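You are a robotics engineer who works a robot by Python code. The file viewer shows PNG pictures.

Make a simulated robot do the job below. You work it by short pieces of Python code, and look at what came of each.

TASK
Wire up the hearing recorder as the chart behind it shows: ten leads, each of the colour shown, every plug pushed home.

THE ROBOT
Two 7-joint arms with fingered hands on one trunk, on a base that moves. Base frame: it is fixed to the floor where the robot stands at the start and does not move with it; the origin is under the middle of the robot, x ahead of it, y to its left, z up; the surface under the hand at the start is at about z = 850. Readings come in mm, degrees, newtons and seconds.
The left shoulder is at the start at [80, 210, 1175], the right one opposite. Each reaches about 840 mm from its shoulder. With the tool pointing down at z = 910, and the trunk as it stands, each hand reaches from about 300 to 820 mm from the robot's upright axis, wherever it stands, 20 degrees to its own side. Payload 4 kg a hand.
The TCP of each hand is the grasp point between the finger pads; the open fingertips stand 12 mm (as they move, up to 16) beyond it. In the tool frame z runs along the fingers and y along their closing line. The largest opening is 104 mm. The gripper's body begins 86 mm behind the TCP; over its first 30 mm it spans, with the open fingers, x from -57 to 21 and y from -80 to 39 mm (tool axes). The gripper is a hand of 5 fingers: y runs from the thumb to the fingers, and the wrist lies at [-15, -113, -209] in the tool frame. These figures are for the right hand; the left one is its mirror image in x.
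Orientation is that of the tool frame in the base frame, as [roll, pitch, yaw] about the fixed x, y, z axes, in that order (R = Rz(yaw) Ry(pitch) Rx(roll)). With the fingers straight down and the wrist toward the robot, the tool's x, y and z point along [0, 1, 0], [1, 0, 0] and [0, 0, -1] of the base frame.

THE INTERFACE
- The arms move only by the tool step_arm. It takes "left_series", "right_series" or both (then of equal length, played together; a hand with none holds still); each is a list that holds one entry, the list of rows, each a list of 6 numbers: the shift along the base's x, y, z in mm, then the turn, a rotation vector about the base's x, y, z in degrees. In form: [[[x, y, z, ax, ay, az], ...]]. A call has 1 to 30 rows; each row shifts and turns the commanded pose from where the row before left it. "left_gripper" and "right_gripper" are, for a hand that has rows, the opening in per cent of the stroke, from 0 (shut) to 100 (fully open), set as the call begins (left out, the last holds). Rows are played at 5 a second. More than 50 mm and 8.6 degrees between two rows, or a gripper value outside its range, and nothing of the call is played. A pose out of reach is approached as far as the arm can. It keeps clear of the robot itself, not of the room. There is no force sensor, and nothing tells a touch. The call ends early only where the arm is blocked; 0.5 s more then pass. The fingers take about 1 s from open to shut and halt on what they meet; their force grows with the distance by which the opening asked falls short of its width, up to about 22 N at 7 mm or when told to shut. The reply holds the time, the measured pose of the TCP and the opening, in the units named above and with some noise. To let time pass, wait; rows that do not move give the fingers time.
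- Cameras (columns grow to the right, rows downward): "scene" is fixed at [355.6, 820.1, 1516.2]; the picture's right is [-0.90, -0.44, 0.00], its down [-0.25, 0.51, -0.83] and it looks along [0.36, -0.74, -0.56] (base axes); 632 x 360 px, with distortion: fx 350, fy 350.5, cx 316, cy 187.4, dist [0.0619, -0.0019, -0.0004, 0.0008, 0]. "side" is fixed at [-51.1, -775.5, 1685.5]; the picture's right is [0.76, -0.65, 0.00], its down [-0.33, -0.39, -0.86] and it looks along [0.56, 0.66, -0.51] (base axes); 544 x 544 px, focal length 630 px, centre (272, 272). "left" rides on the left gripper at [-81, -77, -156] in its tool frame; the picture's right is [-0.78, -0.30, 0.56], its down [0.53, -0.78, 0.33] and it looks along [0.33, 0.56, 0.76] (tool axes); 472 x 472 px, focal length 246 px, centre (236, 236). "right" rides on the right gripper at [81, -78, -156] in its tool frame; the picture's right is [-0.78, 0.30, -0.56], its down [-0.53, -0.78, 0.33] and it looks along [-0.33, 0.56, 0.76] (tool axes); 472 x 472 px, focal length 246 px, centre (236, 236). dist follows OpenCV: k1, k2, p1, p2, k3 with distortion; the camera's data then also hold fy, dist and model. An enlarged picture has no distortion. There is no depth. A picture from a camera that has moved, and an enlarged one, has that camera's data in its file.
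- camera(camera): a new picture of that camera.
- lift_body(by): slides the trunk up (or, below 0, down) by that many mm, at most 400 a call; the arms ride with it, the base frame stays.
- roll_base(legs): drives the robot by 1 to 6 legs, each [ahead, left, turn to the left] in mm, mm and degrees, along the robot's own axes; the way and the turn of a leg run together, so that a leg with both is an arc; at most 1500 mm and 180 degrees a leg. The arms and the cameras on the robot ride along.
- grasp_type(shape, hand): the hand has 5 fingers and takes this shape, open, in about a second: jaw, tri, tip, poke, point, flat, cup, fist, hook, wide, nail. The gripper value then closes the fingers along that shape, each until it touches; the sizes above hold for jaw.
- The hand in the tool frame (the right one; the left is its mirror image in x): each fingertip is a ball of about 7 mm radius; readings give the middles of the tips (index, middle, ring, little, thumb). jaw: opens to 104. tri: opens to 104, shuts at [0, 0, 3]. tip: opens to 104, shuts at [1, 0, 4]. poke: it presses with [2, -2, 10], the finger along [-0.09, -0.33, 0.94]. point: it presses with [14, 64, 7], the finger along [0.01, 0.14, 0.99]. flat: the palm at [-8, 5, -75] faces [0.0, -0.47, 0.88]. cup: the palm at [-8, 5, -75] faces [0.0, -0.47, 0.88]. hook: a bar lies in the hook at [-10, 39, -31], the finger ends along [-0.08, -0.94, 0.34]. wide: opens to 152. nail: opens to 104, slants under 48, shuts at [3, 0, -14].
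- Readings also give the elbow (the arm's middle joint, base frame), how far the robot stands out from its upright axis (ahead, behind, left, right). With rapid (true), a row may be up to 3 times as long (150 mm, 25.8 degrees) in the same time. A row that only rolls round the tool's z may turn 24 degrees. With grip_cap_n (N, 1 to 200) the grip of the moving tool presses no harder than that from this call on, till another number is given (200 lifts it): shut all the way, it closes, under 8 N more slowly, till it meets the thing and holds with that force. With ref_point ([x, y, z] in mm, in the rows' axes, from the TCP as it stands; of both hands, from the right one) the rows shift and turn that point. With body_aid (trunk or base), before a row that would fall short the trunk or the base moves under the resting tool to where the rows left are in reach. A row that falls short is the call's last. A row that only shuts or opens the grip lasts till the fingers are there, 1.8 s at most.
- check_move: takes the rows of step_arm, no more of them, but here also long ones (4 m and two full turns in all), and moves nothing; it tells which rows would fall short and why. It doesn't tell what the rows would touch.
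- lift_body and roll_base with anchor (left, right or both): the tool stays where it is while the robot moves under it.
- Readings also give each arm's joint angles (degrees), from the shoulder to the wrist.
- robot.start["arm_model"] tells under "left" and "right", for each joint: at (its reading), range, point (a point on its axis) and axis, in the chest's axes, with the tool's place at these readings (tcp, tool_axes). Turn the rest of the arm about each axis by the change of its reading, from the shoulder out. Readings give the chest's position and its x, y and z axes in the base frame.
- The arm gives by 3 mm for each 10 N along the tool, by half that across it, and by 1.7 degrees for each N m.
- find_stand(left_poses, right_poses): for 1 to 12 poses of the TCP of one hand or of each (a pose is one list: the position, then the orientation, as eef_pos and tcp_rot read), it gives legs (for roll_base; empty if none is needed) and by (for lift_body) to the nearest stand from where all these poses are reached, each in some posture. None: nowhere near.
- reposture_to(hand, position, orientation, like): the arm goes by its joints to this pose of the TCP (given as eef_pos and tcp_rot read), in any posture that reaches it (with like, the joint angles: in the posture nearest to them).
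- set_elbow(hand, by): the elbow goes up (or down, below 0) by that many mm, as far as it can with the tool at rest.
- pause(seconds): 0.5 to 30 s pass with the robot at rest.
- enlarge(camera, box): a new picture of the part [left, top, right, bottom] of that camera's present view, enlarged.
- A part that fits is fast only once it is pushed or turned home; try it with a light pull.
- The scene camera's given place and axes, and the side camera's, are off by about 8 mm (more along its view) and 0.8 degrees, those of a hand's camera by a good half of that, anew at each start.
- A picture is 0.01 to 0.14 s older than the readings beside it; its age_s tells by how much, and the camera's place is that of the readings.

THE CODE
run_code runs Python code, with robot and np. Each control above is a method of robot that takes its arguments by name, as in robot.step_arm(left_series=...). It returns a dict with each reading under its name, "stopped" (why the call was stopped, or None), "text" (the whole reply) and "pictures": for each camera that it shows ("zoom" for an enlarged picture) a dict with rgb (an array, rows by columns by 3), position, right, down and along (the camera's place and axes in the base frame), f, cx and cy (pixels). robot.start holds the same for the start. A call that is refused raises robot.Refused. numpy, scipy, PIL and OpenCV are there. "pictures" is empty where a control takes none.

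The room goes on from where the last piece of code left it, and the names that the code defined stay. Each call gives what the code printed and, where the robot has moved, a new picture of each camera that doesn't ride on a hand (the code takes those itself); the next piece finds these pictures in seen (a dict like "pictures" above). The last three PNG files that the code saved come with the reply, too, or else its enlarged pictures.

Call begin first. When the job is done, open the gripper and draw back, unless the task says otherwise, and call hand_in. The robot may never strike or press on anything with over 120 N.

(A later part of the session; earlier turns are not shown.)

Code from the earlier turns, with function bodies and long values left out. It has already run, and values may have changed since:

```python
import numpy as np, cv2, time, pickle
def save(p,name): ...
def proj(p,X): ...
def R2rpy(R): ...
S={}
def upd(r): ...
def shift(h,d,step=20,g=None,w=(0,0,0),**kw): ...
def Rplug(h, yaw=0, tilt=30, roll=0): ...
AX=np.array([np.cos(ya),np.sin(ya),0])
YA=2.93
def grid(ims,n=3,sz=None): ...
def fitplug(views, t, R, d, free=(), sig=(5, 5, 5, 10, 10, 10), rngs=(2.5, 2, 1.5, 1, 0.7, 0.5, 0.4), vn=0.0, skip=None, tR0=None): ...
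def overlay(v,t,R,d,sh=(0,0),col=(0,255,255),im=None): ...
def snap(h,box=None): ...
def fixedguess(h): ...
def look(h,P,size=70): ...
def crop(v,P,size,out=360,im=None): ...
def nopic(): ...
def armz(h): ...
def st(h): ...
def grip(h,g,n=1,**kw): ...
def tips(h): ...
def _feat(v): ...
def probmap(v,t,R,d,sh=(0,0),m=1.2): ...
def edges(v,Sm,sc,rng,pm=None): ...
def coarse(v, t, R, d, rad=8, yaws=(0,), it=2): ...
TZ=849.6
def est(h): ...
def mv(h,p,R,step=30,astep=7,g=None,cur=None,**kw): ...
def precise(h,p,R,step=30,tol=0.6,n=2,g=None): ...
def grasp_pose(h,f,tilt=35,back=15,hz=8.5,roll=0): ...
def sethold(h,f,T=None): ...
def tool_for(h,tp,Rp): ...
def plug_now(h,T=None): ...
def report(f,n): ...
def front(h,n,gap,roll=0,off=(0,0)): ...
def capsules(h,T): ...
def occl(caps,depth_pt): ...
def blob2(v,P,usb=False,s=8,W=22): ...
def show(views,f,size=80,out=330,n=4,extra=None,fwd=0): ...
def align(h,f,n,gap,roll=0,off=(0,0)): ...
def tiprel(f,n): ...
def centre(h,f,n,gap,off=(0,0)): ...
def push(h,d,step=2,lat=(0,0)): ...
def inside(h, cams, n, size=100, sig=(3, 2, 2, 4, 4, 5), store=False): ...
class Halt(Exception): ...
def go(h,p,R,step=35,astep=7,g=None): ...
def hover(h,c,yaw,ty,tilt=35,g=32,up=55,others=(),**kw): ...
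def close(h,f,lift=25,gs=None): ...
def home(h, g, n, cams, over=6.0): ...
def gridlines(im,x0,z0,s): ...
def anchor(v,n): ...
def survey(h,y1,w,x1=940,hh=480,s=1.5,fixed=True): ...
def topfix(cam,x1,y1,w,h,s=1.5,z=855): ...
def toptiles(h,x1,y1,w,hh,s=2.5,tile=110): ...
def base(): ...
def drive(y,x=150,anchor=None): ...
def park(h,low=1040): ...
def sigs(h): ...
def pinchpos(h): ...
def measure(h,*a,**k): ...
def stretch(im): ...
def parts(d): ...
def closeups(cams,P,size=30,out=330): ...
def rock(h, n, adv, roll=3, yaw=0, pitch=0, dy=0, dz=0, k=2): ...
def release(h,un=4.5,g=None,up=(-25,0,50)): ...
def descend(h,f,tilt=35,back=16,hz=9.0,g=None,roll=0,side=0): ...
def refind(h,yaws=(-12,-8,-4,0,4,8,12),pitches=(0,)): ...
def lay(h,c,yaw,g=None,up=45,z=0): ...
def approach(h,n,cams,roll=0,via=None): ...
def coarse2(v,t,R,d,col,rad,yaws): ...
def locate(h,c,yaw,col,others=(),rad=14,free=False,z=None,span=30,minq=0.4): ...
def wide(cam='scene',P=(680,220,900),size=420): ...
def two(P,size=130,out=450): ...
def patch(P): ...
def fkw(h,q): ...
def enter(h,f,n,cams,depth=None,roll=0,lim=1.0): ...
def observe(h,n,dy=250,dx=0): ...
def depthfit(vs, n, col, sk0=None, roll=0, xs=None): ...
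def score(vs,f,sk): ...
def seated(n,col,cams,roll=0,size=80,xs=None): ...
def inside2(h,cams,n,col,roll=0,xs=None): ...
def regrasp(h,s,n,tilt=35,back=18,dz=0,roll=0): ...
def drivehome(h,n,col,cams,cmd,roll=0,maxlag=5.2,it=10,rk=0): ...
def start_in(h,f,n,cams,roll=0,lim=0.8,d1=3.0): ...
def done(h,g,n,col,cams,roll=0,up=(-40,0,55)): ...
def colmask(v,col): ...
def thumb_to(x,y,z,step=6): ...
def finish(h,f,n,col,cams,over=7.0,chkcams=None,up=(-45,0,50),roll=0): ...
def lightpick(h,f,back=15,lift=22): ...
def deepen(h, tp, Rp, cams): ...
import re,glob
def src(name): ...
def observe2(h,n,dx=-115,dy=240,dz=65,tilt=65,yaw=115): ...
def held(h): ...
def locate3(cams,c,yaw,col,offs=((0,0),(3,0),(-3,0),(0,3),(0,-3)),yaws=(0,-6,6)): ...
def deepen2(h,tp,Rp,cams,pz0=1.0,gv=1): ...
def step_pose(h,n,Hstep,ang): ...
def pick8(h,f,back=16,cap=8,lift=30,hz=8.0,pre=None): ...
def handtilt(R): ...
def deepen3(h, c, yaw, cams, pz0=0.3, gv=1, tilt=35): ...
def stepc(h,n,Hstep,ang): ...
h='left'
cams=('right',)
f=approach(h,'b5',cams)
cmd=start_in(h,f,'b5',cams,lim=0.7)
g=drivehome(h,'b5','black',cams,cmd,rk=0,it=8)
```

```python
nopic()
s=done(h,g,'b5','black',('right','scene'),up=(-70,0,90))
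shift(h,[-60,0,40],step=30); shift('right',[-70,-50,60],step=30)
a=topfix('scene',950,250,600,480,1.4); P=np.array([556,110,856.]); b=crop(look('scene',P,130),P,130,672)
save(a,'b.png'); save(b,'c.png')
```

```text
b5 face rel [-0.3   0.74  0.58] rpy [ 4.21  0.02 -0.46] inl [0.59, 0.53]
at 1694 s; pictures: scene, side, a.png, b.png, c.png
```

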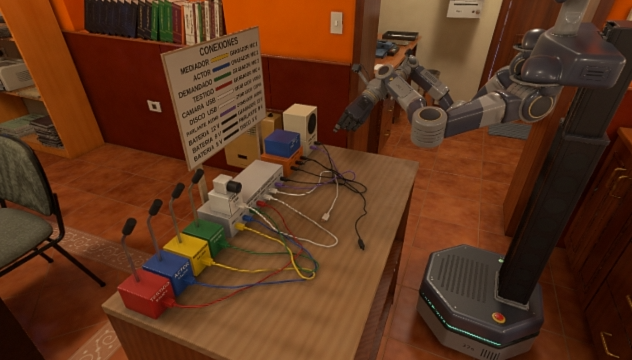

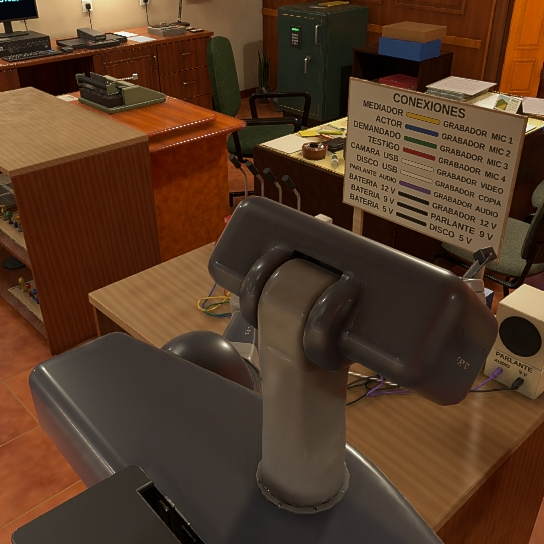

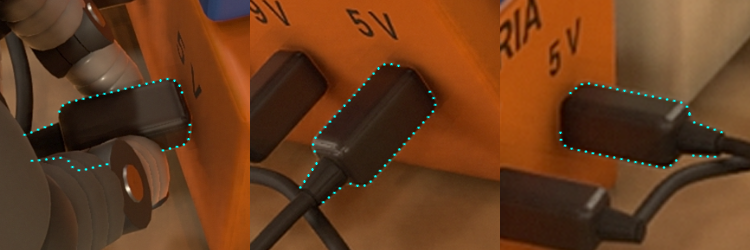

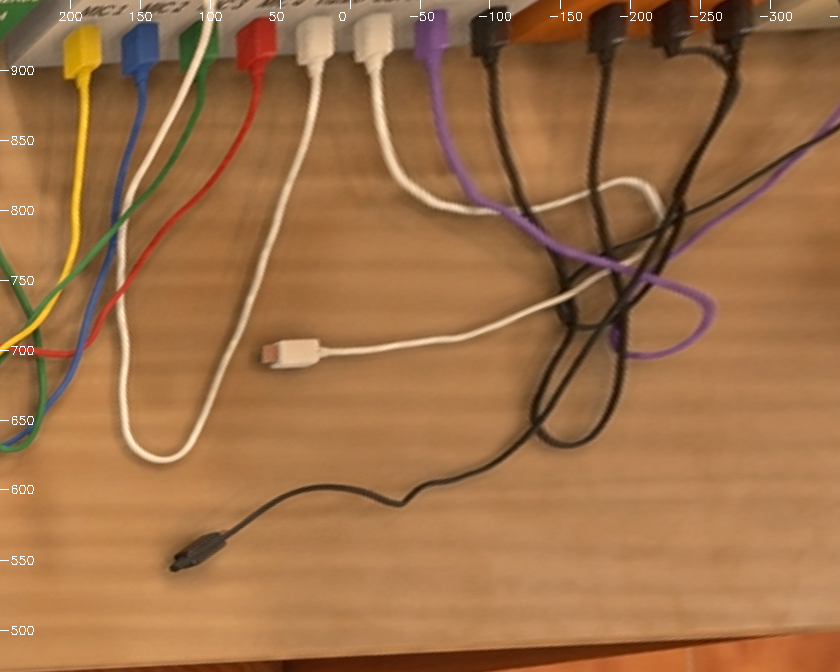

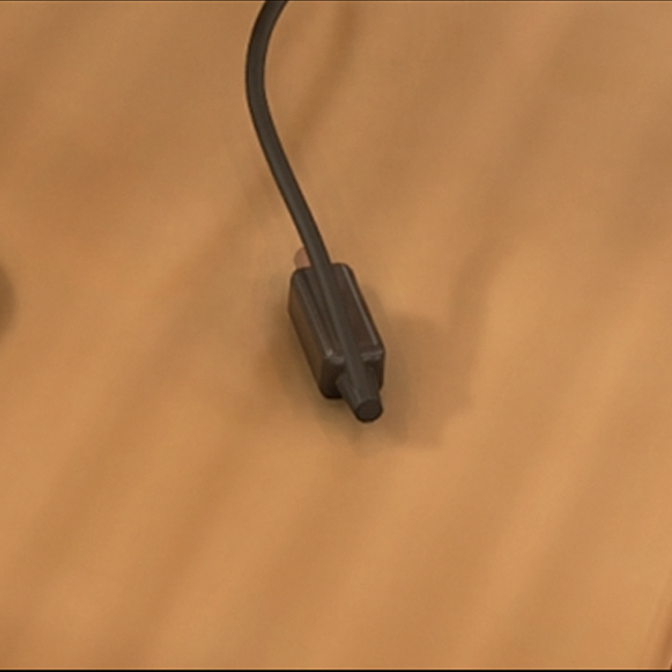

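```python
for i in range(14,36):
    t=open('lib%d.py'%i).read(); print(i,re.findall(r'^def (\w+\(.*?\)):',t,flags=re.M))
print(open('NOTES.txt').read()[:1500])
```

```text
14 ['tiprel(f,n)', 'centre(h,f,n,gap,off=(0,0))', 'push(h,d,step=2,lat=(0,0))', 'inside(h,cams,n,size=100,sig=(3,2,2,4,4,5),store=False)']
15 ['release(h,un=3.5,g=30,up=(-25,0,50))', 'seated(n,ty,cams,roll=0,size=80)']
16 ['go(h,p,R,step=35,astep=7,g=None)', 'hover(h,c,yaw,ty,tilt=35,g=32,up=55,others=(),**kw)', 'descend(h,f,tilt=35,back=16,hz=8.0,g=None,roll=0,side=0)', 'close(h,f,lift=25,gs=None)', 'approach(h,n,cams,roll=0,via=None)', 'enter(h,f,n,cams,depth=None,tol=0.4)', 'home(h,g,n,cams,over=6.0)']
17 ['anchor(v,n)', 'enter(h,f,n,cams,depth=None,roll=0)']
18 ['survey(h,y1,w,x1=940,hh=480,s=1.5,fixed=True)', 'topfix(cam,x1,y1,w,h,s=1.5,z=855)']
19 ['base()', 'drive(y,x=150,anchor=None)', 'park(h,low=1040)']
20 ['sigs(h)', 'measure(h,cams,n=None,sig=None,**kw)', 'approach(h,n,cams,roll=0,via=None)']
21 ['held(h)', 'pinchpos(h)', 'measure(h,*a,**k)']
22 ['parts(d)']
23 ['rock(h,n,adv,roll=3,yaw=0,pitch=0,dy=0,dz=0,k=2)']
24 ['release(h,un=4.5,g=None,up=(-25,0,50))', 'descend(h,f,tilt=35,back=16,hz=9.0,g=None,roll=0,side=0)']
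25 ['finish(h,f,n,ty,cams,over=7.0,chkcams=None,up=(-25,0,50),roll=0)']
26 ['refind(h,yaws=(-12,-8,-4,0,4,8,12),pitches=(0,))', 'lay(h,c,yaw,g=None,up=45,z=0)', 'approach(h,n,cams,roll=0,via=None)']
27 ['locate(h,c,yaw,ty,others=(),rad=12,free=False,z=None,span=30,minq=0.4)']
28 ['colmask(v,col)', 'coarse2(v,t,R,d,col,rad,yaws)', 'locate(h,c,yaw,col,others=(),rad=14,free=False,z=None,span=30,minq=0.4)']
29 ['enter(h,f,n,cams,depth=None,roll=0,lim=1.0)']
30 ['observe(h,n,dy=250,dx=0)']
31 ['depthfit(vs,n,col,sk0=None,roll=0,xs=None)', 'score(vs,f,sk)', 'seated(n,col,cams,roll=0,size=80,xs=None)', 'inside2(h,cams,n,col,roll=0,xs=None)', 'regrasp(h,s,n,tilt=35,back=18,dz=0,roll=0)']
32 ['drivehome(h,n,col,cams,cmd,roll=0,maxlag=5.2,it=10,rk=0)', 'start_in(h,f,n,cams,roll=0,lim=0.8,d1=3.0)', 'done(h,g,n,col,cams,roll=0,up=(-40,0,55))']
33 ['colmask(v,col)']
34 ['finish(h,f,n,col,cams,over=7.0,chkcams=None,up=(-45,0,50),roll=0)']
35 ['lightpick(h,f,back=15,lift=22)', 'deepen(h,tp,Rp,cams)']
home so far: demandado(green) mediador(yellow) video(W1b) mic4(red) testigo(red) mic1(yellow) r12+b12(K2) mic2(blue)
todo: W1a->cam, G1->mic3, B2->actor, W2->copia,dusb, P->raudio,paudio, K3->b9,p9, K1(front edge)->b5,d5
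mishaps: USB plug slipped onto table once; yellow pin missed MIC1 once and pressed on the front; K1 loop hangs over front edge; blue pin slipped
at 1694 s; pictures: none, as the robot has not moved
```

```python
nopic()
open('NOTES.txt','a').write('\nctx2: cam mic3 actor copia raudio paudio b9 p9 b5 home; todo K1a->d5, W2b->dusb\n')
drive(-540,x=60); drive(-200,x=30)
go(h,[580,110,990],Rplug(h,-55,35),step=30)
f=hover(h,(556,110),-58,'black',g=25,up=60,minq=0.1,others=('side','scene'),free=True); P=f['c']+f['R'][:,0]*35
vs=[look(k,P,170) for k in (h,'side','scene','right')]
save(grid([crop(v,P,170,450) for v in vs],2),'a.png'); st(h)
```

```text
base [  60.8 -537.1   -0.1]
base [  21.6 -197.6    0.1]
plug [555.52 107.38 854.88] rpy [ -0.91   1.58 -61.24] inl [0.18, 0.25, 0.24] coarse 0.82
left [530.9 100.8 918.3] q [89, 64, -94, 111, 48, -49, 71] elbow [94, 279, 1042] armz 999 w 27.4
at 1704 s; pictures: scene, side, a.png
```

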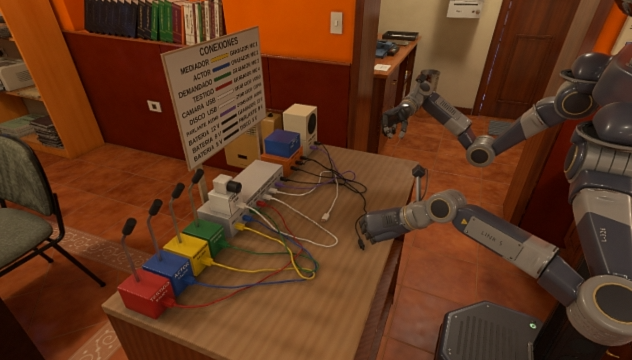

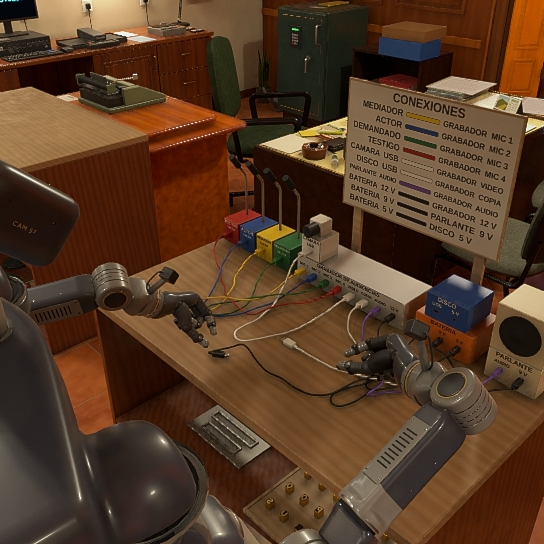

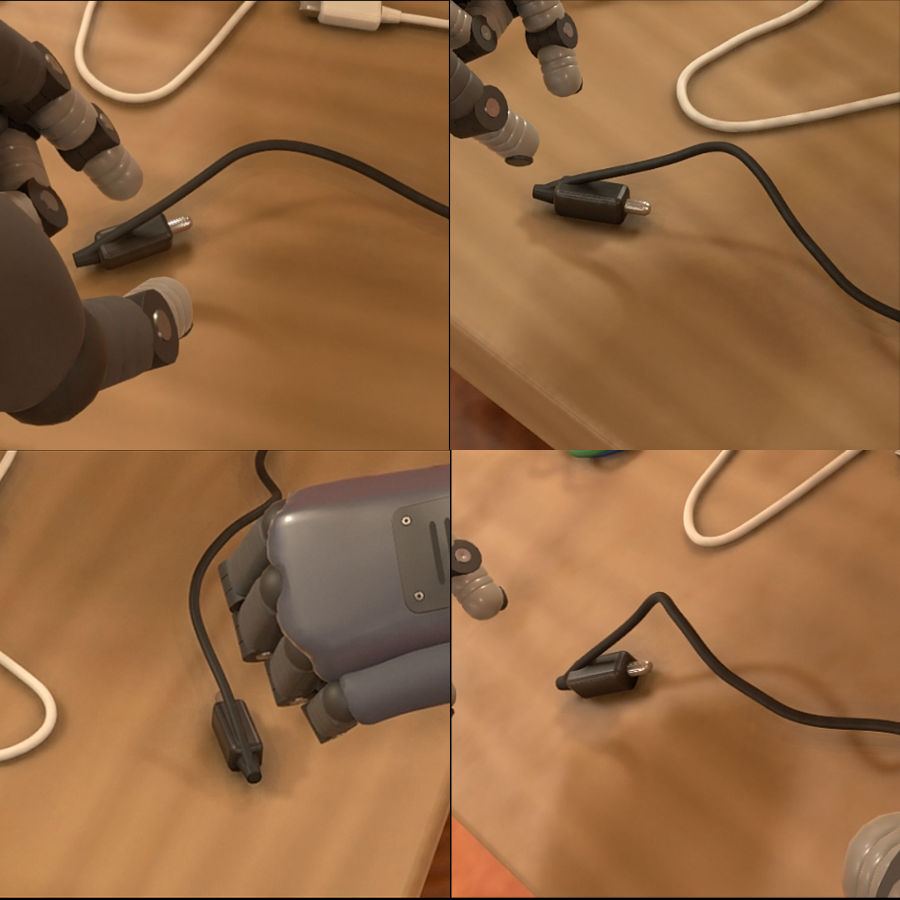

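```python
nopic()
def croprays(v,P,size,out,pts):
    uv0=proj(v,P)[0]; w=size*v['f']/((P-v['position'])@np.array(v['along'])); uv=uv0+(np.array(pts,float)-out/2+.5)*w/out
    D=np.array(v['along'])[None]+((uv[:,0]-v['cx'])/v['f'])[:,None]*np.array(v['right'])+((uv[:,1]-v['cy'])/v['f'])[:,None]*np.array(v['down'])
    return np.array(v['position']),D/np.linalg.norm(D,axis=1)[:,None]
def dense(p,n=12):
    p=np.array(p,float); return np.vstack([np.linspace(a,b,n,endpoint=False) for a,b in zip(p[:-1],p[1:])])
o1,D1=croprays(vs[0],P,170,450,[(140,220),(170,200),(200,178),(230,155),(260,146),(300,147),(350,166)])
o2,D2=croprays(vs[2],P,170,450,dense([(250,315),(238,275),(228,240),(212,200),(197,165),(198,140),(210,110),(240,80),(275,48)]))
CP=[]
for d in D1:
    best=None
    for e in D2:
        s=np.linalg.lstsq(np.c_[d,-e],o2-o1,rcond=None)[0]; a=o1+s[0]*d; b=o2+s[1]*e; r=np.linalg.norm(a-b)
        if best is None or r<best[0]: best=(r,(a+b)/2)
    print(round(best[0],1),best[1]); CP.append(best[1])
CP=np.array(CP)
```

```text
0.3 [559.68 106.51 867.61]
0.2 [567.46  97.55 872.68]
0.4 [575.98  88.79 878.06]
0.2 [583.92  80.22 884.41]
0.0 [585.91  70.97 890.74]
0.1 [579.02  59.47 905.09]
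0.0 [573.52  44.4  908.68]
at 1704 s; pictures: a.png
```

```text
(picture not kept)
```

```python
nopic()
C=np.array([579,85.6,880.3]); R=Rplug(h,-46,35); p=C-R@np.array([0,0,1.8])
go(h,p+[0,0,30],R,step=15,g=22); upd(robot.pause(seconds=0.5)); mv(h,p+[0,0,4],R,step=8); upd(robot.pause(seconds=0.5)); mv(h,p,R,step=4); upd(robot.pause(seconds=0.5))
vs=[look(k,C,80) for k in (h,'side','right')]; a=grid([crop(v,C,80,300) for v in vs],3)
grip(h,9); grip(h,0,3,grip_cap_n=12); print(S['left_gripper_width'])
shift(h,[0,0,20],step=6); upd(robot.pause(seconds=0.5)); C2=C+[0,0,20]
vs=[look(k,C2,130) for k in (h,'side','right')]; save(np.vstack([a,grid([crop(v,C2,130,300) for v in vs],3)]),'a.png'); print(S['left_gripper_width'])
```

```text
7.3
7.3
at 1712 s; pictures: scene, side, a.png
```

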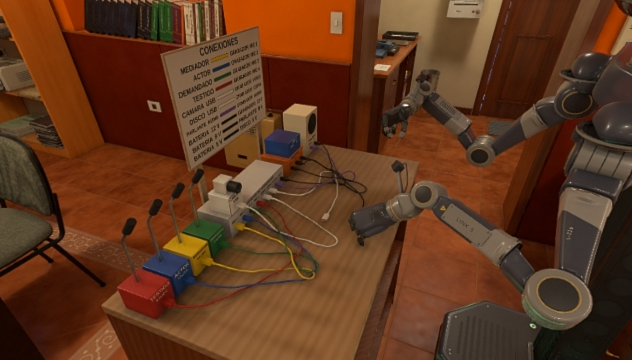

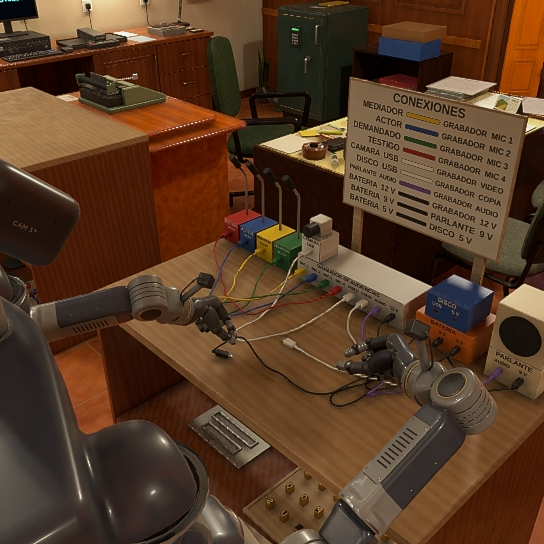

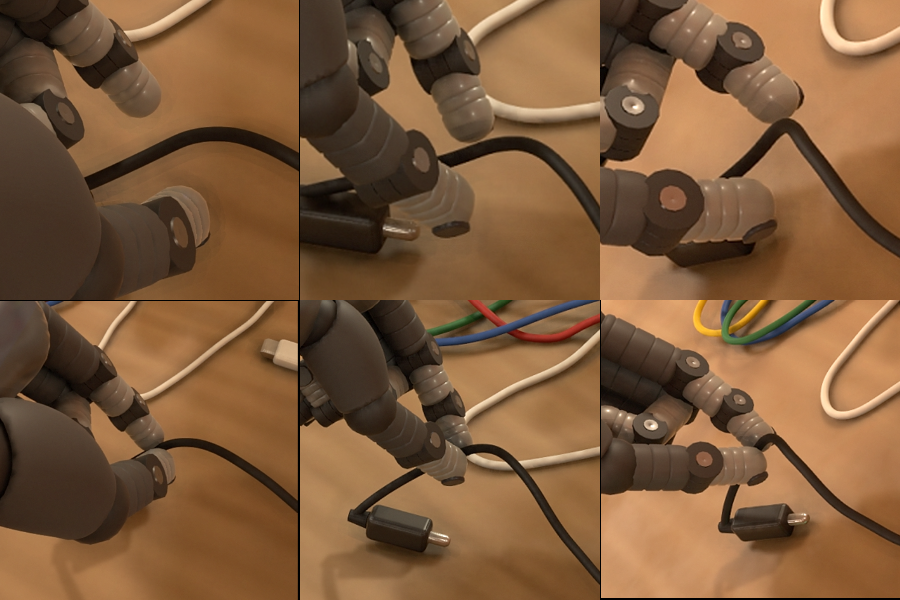

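```python
nopic()
t,_=est(h)
go(h,[585,75,940],Rplug(h,-55,35),step=8,astep=3); go(h,[585,60,965],Rplug(h,-85,35),step=8,astep=4); upd(robot.pause(seconds=1.5))
C2=np.array([580,85,915.]); vs=[look(k,C2,170) for k in ('scene','side','right')]; save(grid([crop(v,C2,170,330) for v in vs],3),'a.png'); print(S['left_gripper_width'])
```

```text
7.3
at 1717 s; pictures: scene, side, a.png
```

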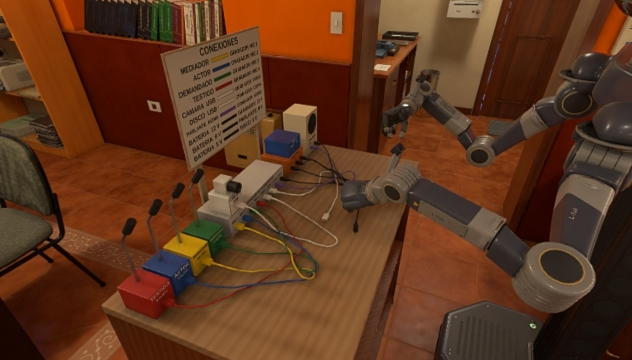

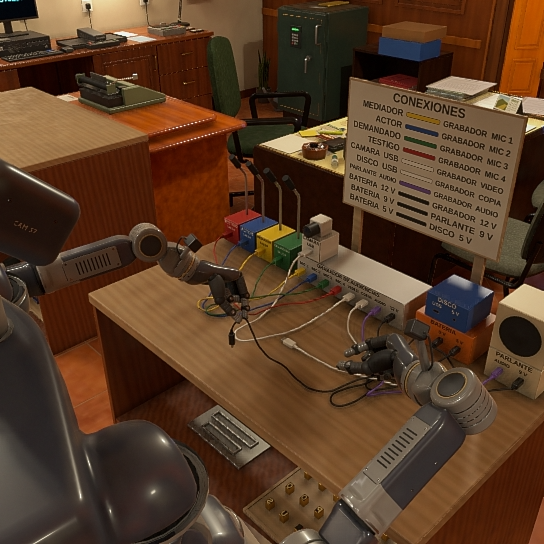

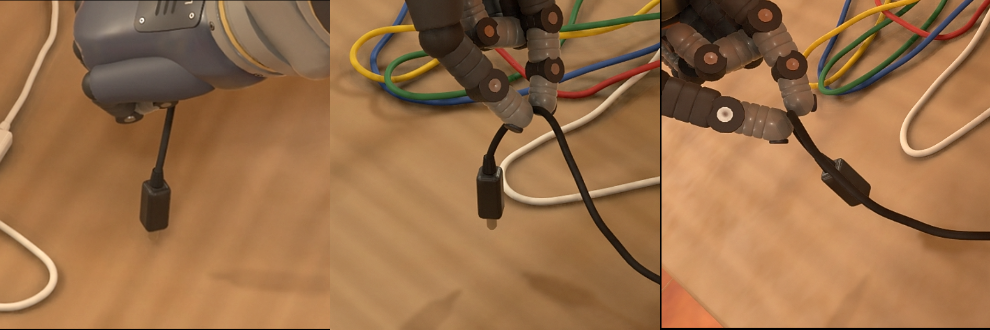

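```python
nopic()
o1,D1=croprays(vs[0],C2,170,330,[(155,205)]); o2,D2=croprays(vs[1],C2,170,330,[(160,194)])
s_=np.linalg.lstsq(np.c_[D1[0],-D2[0]],o2-o1,rcond=None)[0]; B=(o1+s_[0]*D1[0]+o2+s_[1]*D2[0])/2; t,_=est(h); print('body',B,'tcp',t)
drop=B[2]-23-TZ; u=np.array([np.cos(np.radians(-100)),np.sin(np.radians(-100)),0])
shift(h,[5,-5,-(drop-3)],step=5); upd(robot.pause(seconds=1.0))
z0=est(h)[0][2]; print('z0',z0)
shift(h,u*6+[0,0,-5],step=2); shift(h,u*22+[0,0,-8],step=3); shift(h,u*20+[0,0,-18],step=3); shift(h,u*12+[0,0,-22],step=3); upd(robot.pause(seconds=0.5)); st(h)
C2=np.array([585,70,865.]); vs=[look(k,C2,190) for k in ('scene','side','right')]; save(grid([crop(v,C2,190,330) for v in vs],3),'a.png')
```

```text
body [581.16  91.43 892.21] tcp [584.25  61.26 965.03]
z0 947.6955141843598
left [579.1  -4.3 896.2] q [67, 64, -91, 94, 70, -42, 41] elbow [192, 268, 1048] armz 208 w 7.3
at 1727 s; pictures: scene, side, a.png
```

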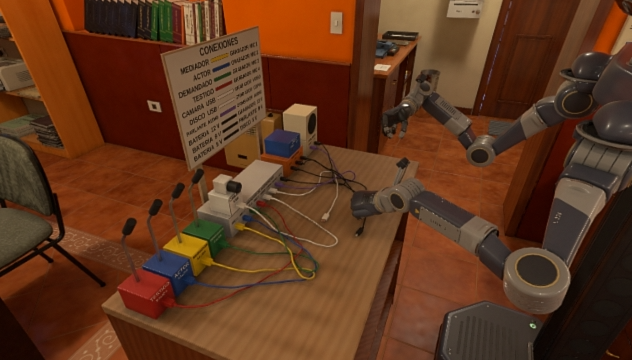

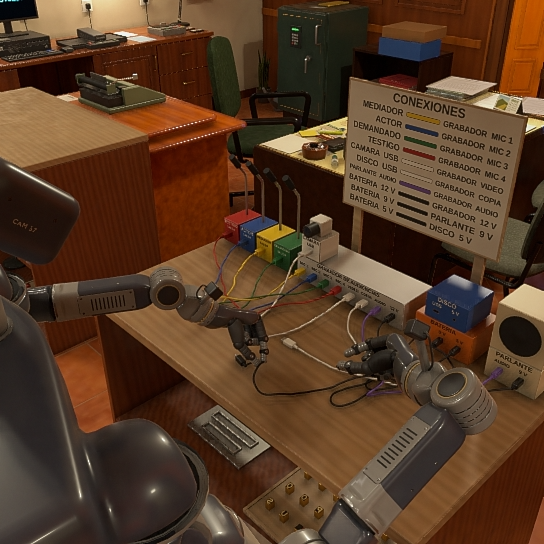

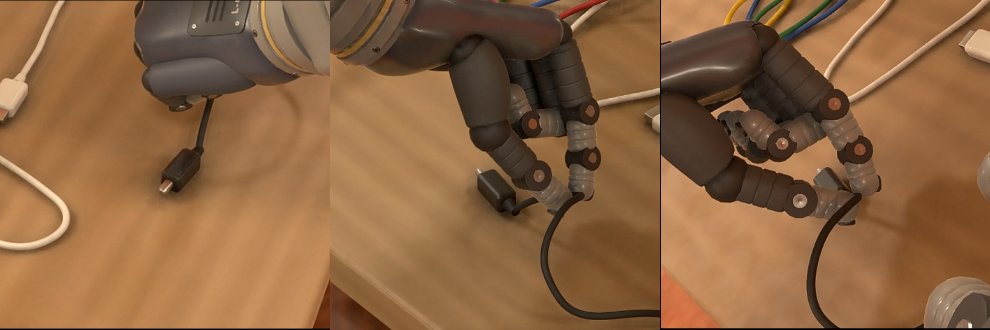

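```python
nopic()
shift(h,u*18+[0,0,-28],step=4); grip(h,18,3,grip_cap_n=200); shift(h,[0,0,40],step=8); shift(h,[20,150,90],step=30); upd(robot.pause(seconds=1.0))
save(topfix('scene',800,200,480,330,1.9),'a.png')
```

```text
at 1735 s; pictures: scene, side, a.png
```

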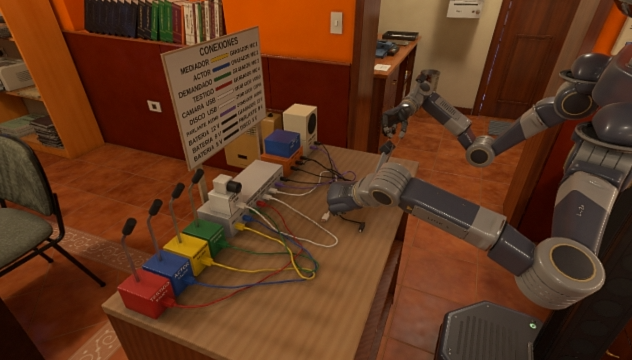

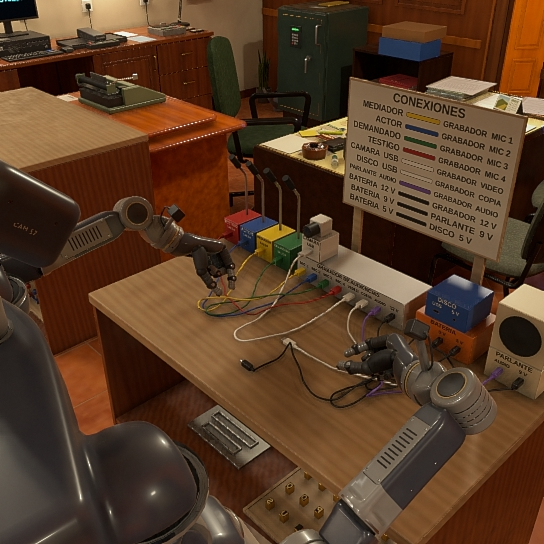

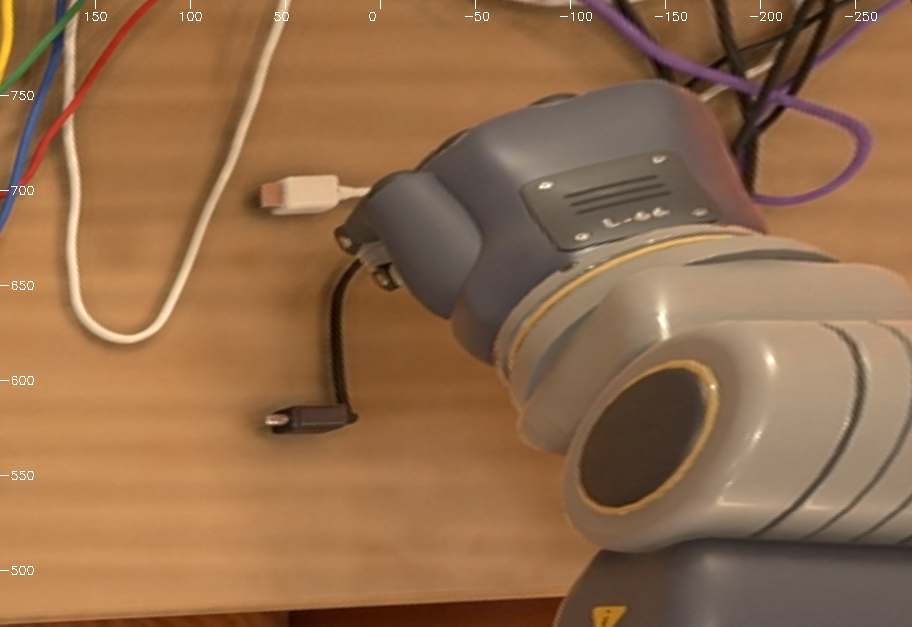

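```python
nopic()
shift(h,[0,30,30],step=30)
drive(230,x=50); h='right'
go(h,[590,-20,1000],Rplug(h,90,35),step=30); st(h)
f=hover(h,(580,37),90,'black',g=24,up=55,minq=0.2,others=('scene',),free=True); save(show(f['views'],f,110,420),'a.png'); st(h)
```

```text
base [ 56.5 230.1  -0.3]
right [590.  -21.3 999.1] q [30, 41, -4, 94, 47, -102, 10] elbow [292, -73, 934] armz 252 w 19.0
plug [579.1   38.6  856.46] rpy [ 5.19  1.09 90.7 ] inl [0.75, 0.41] coarse 0.82
right [557.2  31.2 914.2] q [27, 22, -7, 103, 42, -92, 6] elbow [221, -28, 890] armz 208 w 24.0
at 1743 s; pictures: scene, side, a.png
```

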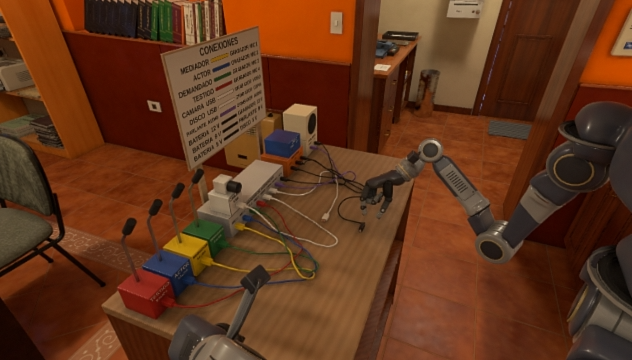

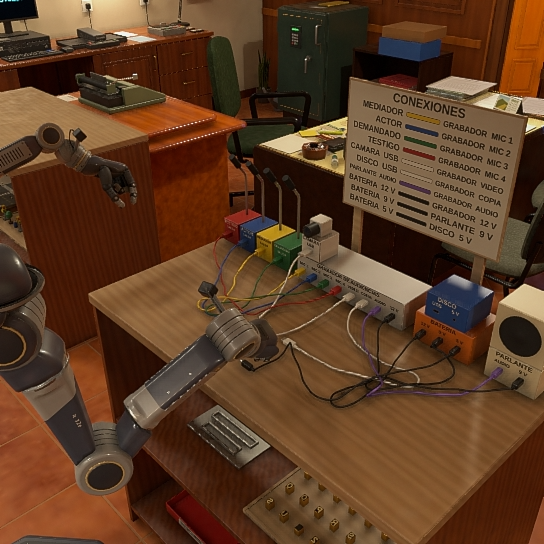

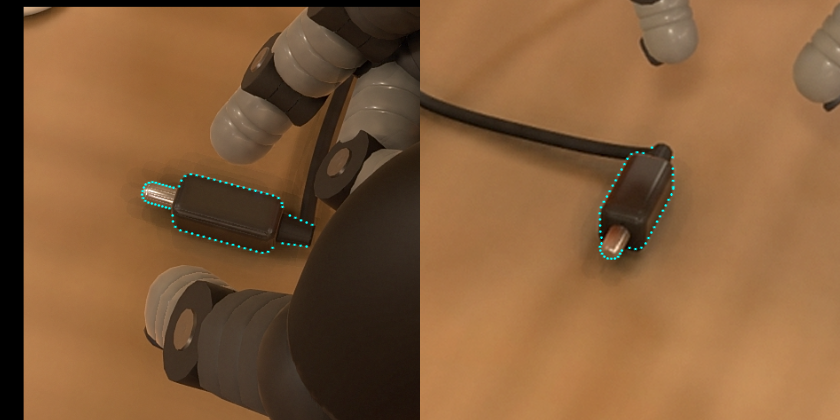

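```python
nopic()
upd(robot.set_elbow(hand=h,by=110.0)); upd(robot.pause(seconds=0.5)); st(h)
f=locate(h,f['c'],90,'black',minq=0.3)
f=pick8(h,f,back=15.5,lift=45,hz=8.2); f=measure(h,('scene','side'),sig=(2,2,2,4,4,5)); print(R2rpy(f['R'])); save(show(f['views'],f,70,300),'b.png')
save(topfix('scene',850,150,450,350,1.9),'a.png')
```

```text
right [555.   30.  912.8] q [75, 54, -83, 103, 71, -56, 30] elbow [179, -222, 1000] armz 222 w 24.0
plug [578.45  37.95 855.93] rpy [ 0.33  0.24 90.75] inl [0.65] coarse 0.82
down err [ 0.05  0.59 -1.57]
w 14.8
refind [ 0.84  1.1  -0.01] [0.73 1.09 0.35] [0.56]
moved in hand [ 0.33 -0.2  -1.06] [ 1.82 -1.16  0.57] inl [0.6, 0.64, 0.0] sd [0.25 0.22 0.34 1.95 0.7  0.42] anch []
  pinch in plug [-17.2   -0.65   4.25]
[ 3.05  0.27 91.76]
at 1754 s; pictures: scene, side, b.png, a.png
```

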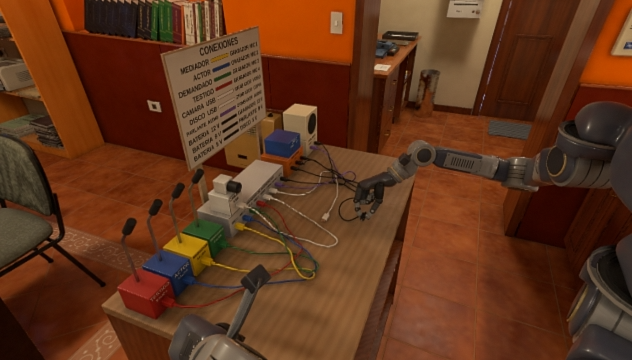

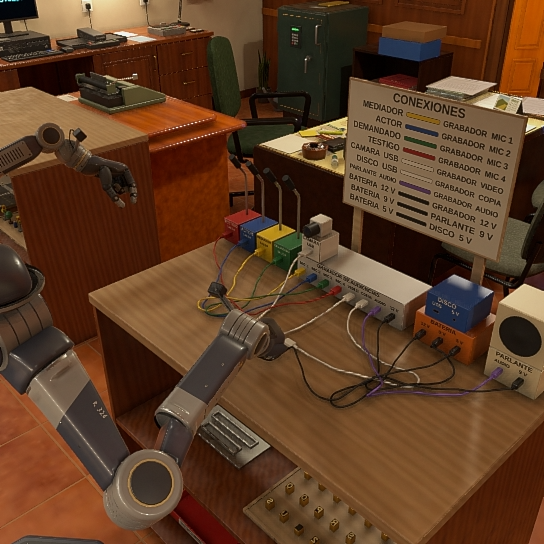

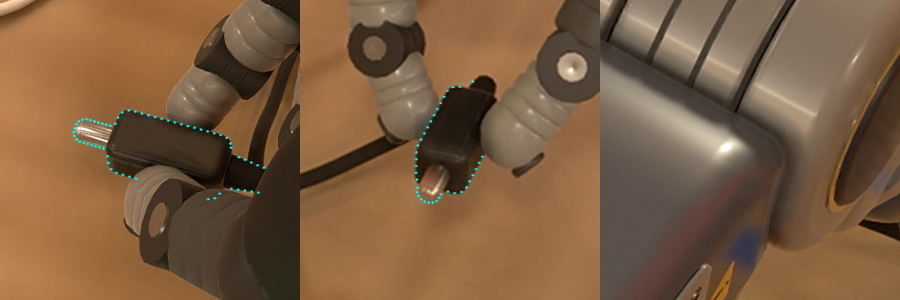

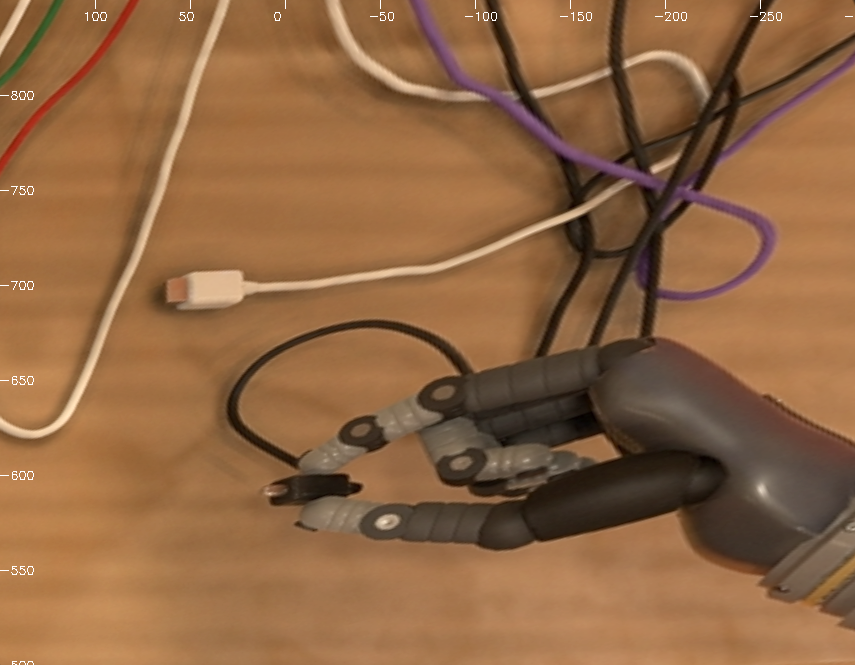

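```python
nopic()
go(h,[590,10,965],Rplug(h,75,35),step=12,astep=5); go(h,[690,-30,985],Rplug(h,45,35),step=12,astep=5)
drive(90,x=150); held(h); st(h)
go('left',[700,250,1020],Rplug('left',-110,55),step=30,g=18); observe2('left','d5',dx=-160,dy=320,dz=50)
go(h,[860,-175,935],Rplug(h,YA+45,37),step=12,astep=5); upd(robot.pause(seconds=0.5)); held(h)
f=refind(h,yaws=(-8,-4,0,4,8),pitches=(0,-6,6)); f=measure(h,('left','scene','side'),sig=(2,2,2,4,4,5)); print(R2rpy(f['R'])); save(show(f['views'],f,100,280),'a.png')
```

```text
base [150.2  86.8   0. ]
right [ 783.4 -166.8  985.5] q [53, 65, -71, 94, 33, -70, 90] elbow [379, -348, 1042] armz 214 w 14.7
left [766.5 110.5 993.8] q [28, 66, -64, 51, 122, -61, -2] elbow [461, 438, 1042] armz 192 w 18.9
refind [-0.01 -0.19  0.16] [ 0.63  0.15 -0.17] [0.66]
moved in hand [-0.3   0.57  1.11] [ 0.25  1.92 -0.98] inl [0.65, 0.25, 0.04, 0.0] sd [0.21 0.31 0.3  2.23 0.87 0.63] anch []
  pinch in plug [-16.96  -1.31   2.38]
[ 4.25  0.55 47.53]
at 1769 s; pictures: scene, side, a.png
```

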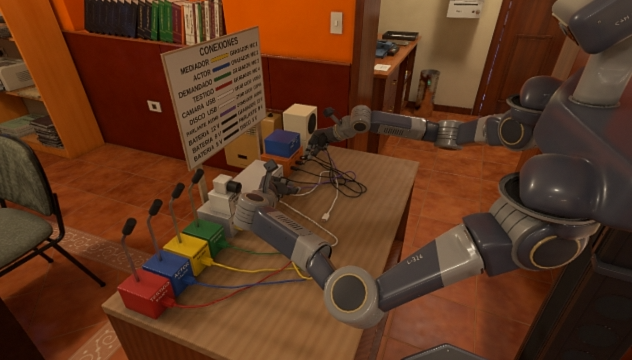

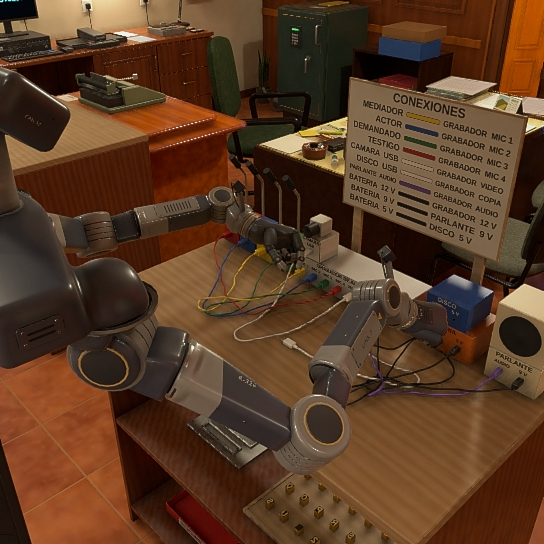

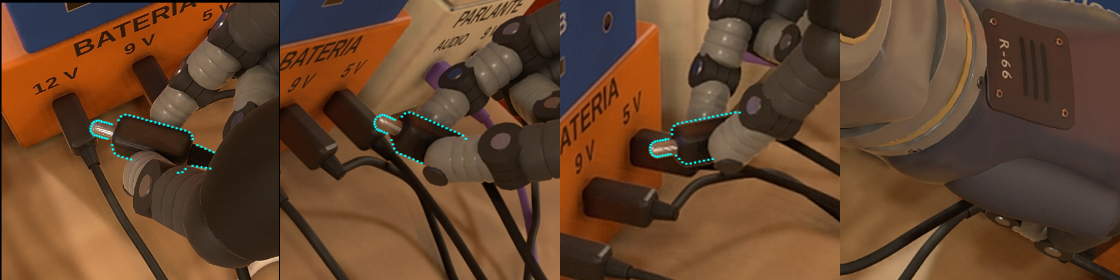

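```python
nopic()
c=stepc(h,'b12',12.5,42)
f=deepen3(h,c+AX*0.5,YA+42,('left',),tilt=38,pz0=0.0)
shift(h,[-35,-20,25],step=15)
go(h,*front(h,'d5',40,0,(0,0)),step=15,astep=5)
cams=('left',)
f=approach(h,'d5',cams); save(show(f['views'],f,70,400),'b.png')
```

```text
pinch from panel 23.8
refind [-0.11  0.09 -0.08] [ 0.07  0.22 -0.05] [0.57]
moved in hand [0.02 0.07 0.25] [-0.19 -0.2   0.05] inl [0.56, 0.32] sd [0.22 0.35 0.37 2.3  1.01 0.68] anch []
  pinch in plug [-16.87  -1.48   2.2 ]
pitch -0.5 pinch 2.2 move [ 0.2   0.33 -5.62]
refind [ 0.22  0.2  -0.03] [ 0.09 -0.53 -1.32] [0.53]
moved in hand [0.12 0.15 0.58] [ 0.03 -2.17  1.06] inl [0.53, 0.44] sd [0.23 0.34 0.35 2.26 0.79 0.58] anch []
  pinch in plug [-17.04  -1.42   0.82]
resting rpy [ 0.1  -2.7  44.66]
refind [ 0.11 -0.44  0.09] [ 0.64  0.21 -1.82] [0.49]
moved in hand [ 0.3  -0.28 -0.39] [ 0.03 -1.3   0.71] inl [0.49, 0.46] sd [0.22 0.35 0.35 2.09 0.76 0.64] anch []
  pinch in plug [-17.4   -1.02   1.47]
[ 0.84 -3.72 43.58] hand tilt 38.094653784089765
refind [-0.17  0.06  0.04] [ 0.1   0.04 -0.13] [0.54]
moved in hand [ 0.27 -0.42 -0.77] [-0.09 -1.34  0.84] inl [0.56, 0.41] sd [0.16 0.22 0.22 2.38 0.57 0.51] anch [[0.6, -1.0], [0.4, -0.8]]
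  tip rel [-7.39  1.01  0.66] face rel [-16.59   0.95   0.42] rpy rel [ 0.14 -1.53  0.4 ]
  pinch in plug [-17.45  -0.44   2.6 ]
moved in hand [-0.18  0.39  0.71] [-0.43 -0.03 -0.02] inl [0.54, 0.42] sd [0.15 0.22 0.21 2.38 0.61 0.52] anch [[0.7, 0.3], [0.4, -0.8]]
  tip rel [-5.27  0.39 -0.46] face rel [-14.47   0.32  -0.44] rpy rel [-0.43  0.09  0.43]
  pinch in plug [-17.26  -0.85   1.89]
right [ 893.2 -212.6  946.5] q [20, 71, -65, 50, 9, -82, 120] elbow [485, -235, 1069] armz 219 w 9.6
at 1787 s; pictures: scene, side, a.png, b.png
```

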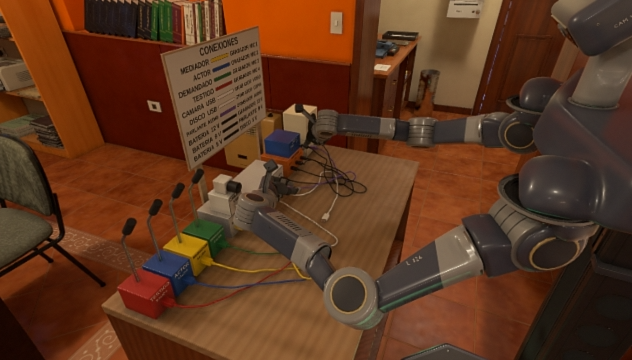

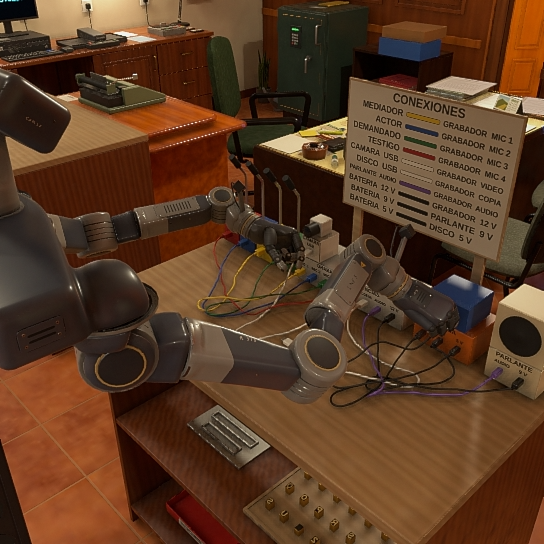

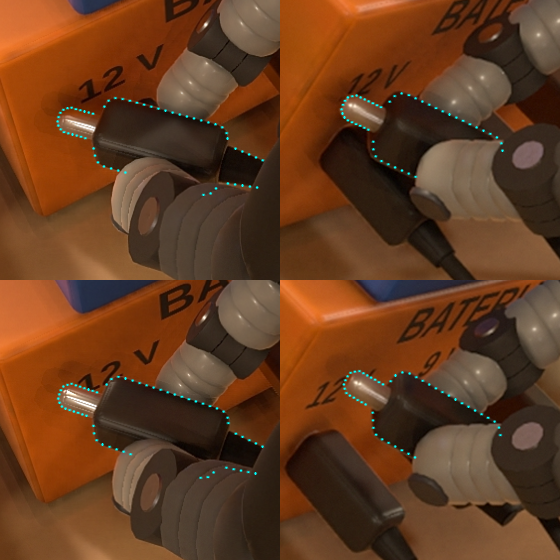

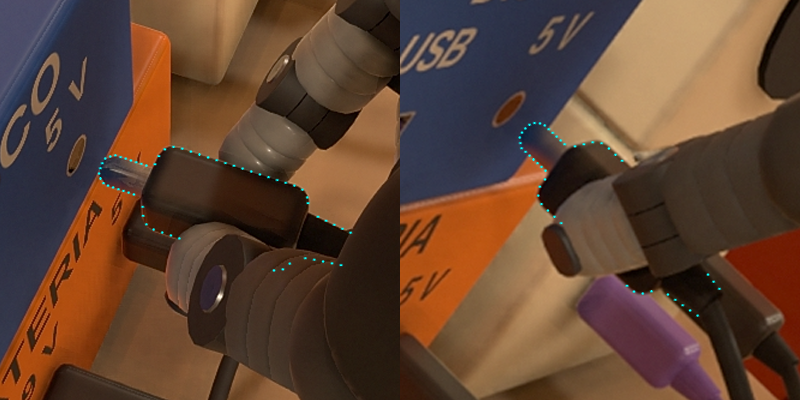

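```python
nopic()
cmd=start_in(h,f,'d5',cams,lim=0.7)
g=inside2(h,cams,'d5','black'); save(show(g['views'],g,55,400),'b.png')
g=drivehome(h,'d5','black',cams,cmd,rk=0,it=8); save(show(g['views'],g,55,400),'a.png')
```

```text
moved in hand [ 0.29 -0.38 -0.79] [-0.18  0.06 -0.04] inl [0.51, 0.38] sd [0.17 0.22 0.21 2.23 0.62 0.53] anch [[0.5, 0.3], [0.4, -0.7]]
  tip rel [-2.18 -0.64  0.48] face rel [-11.38  -0.7    0.5 ] rpy rel [-0.59  0.12  0.35]
  pinch in plug [-17.55  -0.49   2.66]
  no anchor right [ 9.3 10.5]
moved in hand [0.95 0.14 0.26] [-0.18  0.03  0.09] inl [0.4, 0.32] sd [0.21 0.22 0.22 2.37 0.61 0.52] anch [None, [0.4, -0.8]]
  tip rel [-2.1  -0.98 -0.99] face rel [-11.3   -1.05  -0.96] rpy rel [-0.79  0.18  0.44]
  pinch in plug [-18.51  -0.61   2.39]
moved in hand [-1.28  0.4   0.86] [-0.6   0.05 -0.14] inl [0.53, 0.44] sd [0.15 0.21 0.21 2.1  0.6  0.53] anch [[0.8, 0.1], [0.4, -0.8]]
  tip rel [-1.98  0.96  0.67] face rel [-11.18   0.91   0.71] rpy rel [-1.37  0.24  0.31]
  pinch in plug [-17.22  -1.07   1.5 ]
moved in hand [ 0.26 -0.49 -1.05] [-0.02 -0.01  0.09] inl [0.56, 0.43] sd [0.15 0.21 0.21 2.23 0.58 0.52] anch [[0.3, -0.2], [0.4, -0.8]]
  tip rel [-2.53  0.09 -0.38] face rel [-11.73   0.03  -0.35] rpy rel [-1.42  0.21  0.41]
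  pinch in plug [-17.49  -0.56   2.56]
moved in hand [-0.69  1.07  1.24] [0.16 1.24 0.06] inl [0.44, 0.15] w 7.2 hand says face [-8.08 -1.57 -0.31]
  tip rel [ 0.42 -0.42  0.65] face rel [-8.77 -0.47  0.9 ] rpy rel [-1.26  1.59  0.35]
Traceback (most recent call last):
  File "code215", line 2, in <module>
    cmd=start_in(h,f,'d5',cams,lim=0.7)
Halt: missed the socket
at 1795 s; pictures: scene, side, a.png
```

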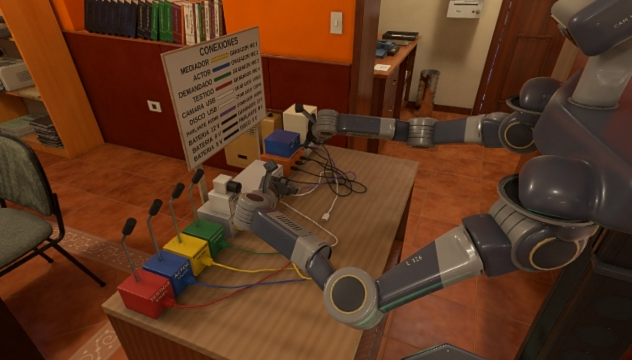

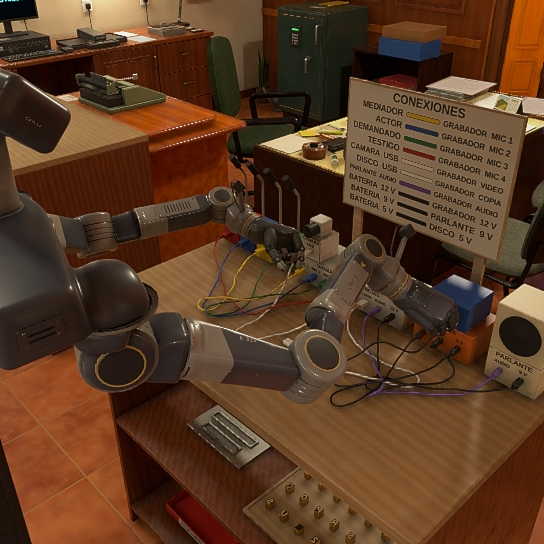

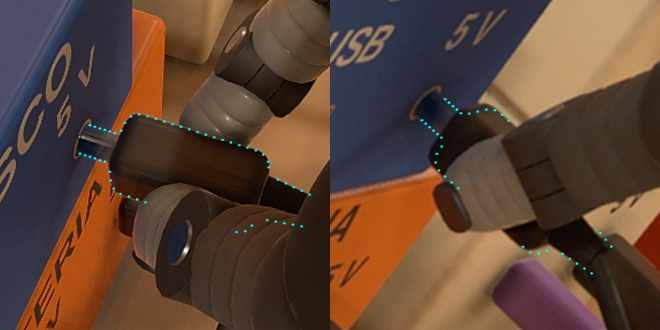

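```python
nopic()
f=refind(h,yaws=(-4,0,4)); f=measure(h,cams,'d5'); align(h,f,'d5',5); f=measure(h,cams,'d5')
cmd=start_in(h,f,'d5',cams,lim=0.75,d1=3.5)
g=inside2(h,cams,'d5','black'); save(show(g['views'],g,55,400),'b.png')
```

```text
refind [ 0.19 -0.14  0.05] [ 0.17  0.03 -2.24] [0.49]
moved in hand [0.08 0.3  0.61] [-0.3  -0.15  0.1 ] inl [0.46, 0.47] sd [0.16 0.21 0.21 2.27 0.61 0.54] anch [[1.0, -0.4], [0.5, -0.9]]
  tip rel [-4.81 -0.58  0.03] face rel [-14.01  -0.3    0.03] rpy rel [-1.55  0.05 -1.71]
  pinch in plug [-17.72  -1.37   1.94]
moved in hand [-0.03 -0.05 -0.01] [-0.31  0.08 -0.03] inl [0.49, 0.47] sd [0.15 0.21 0.2  2.14 0.63 0.56] anch [[0.8, -1.5], [0.5, -1.0]]
  tip rel [-5.37  0.06  0.17] face rel [-14.57   0.1    0.19] rpy rel [-0.77  0.13 -0.24]
  pinch in plug [-17.7   -1.35   1.92]
moved in hand [-0.35  0.52  0.13] [-0.3  -0.08  1.44] inl [0.51, 0.43] sd [0.16 0.21 0.2  2.19 0.56 0.54] anch [[1.1, -0.7], [0.5, -1.0]]
  tip rel [-2.66  0.78 -0.09] face rel [-11.85   0.58  -0.08] rpy rel [-1.06  0.09  1.21]
  pinch in plug [-17.38  -1.44   1.81]
moved in hand [ 0.08 -0.02 -0.08] [-0.23  0.06  0.03] inl [0.5, 0.44] sd [0.16 0.21 0.2  2.05 0.58 0.56] anch [[1.0, -0.6], [0.5, -0.9]]
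  tip rel [-2.    0.   -0.11] face rel [-11.2   -0.19  -0.09] rpy rel [-1.27  0.14  1.2 ]
  pinch in plug [-17.47  -1.42   1.86]
moved in hand [-0.77  0.42  0.13] [0.54 0.99 1.16] inl [0.41, 0.16] w 7.2 hand says face [-7.02 -1.63  0.64]
  tip rel [ 1.4  -0.85  0.58] face rel [-7.79 -1.22  0.76] rpy rel [-0.74  1.16  2.34]
face [-7.78 -1.26  0.49] rpy [1.52 0.72 2.67] hand [-7.02 -1.63  0.64] inl [0.31, 0.09] w 7.2
at 1800 s; pictures: scene, side, a.png, b.png
```

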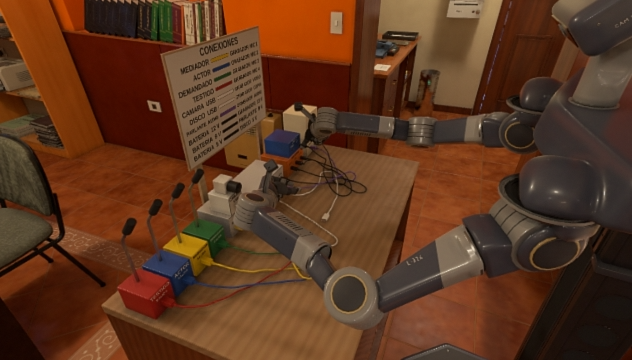

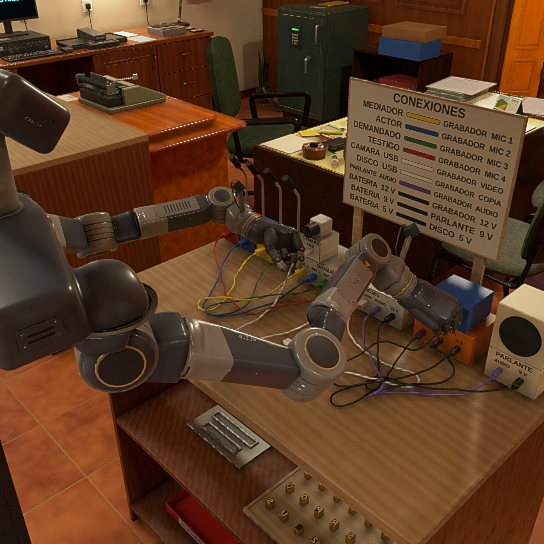

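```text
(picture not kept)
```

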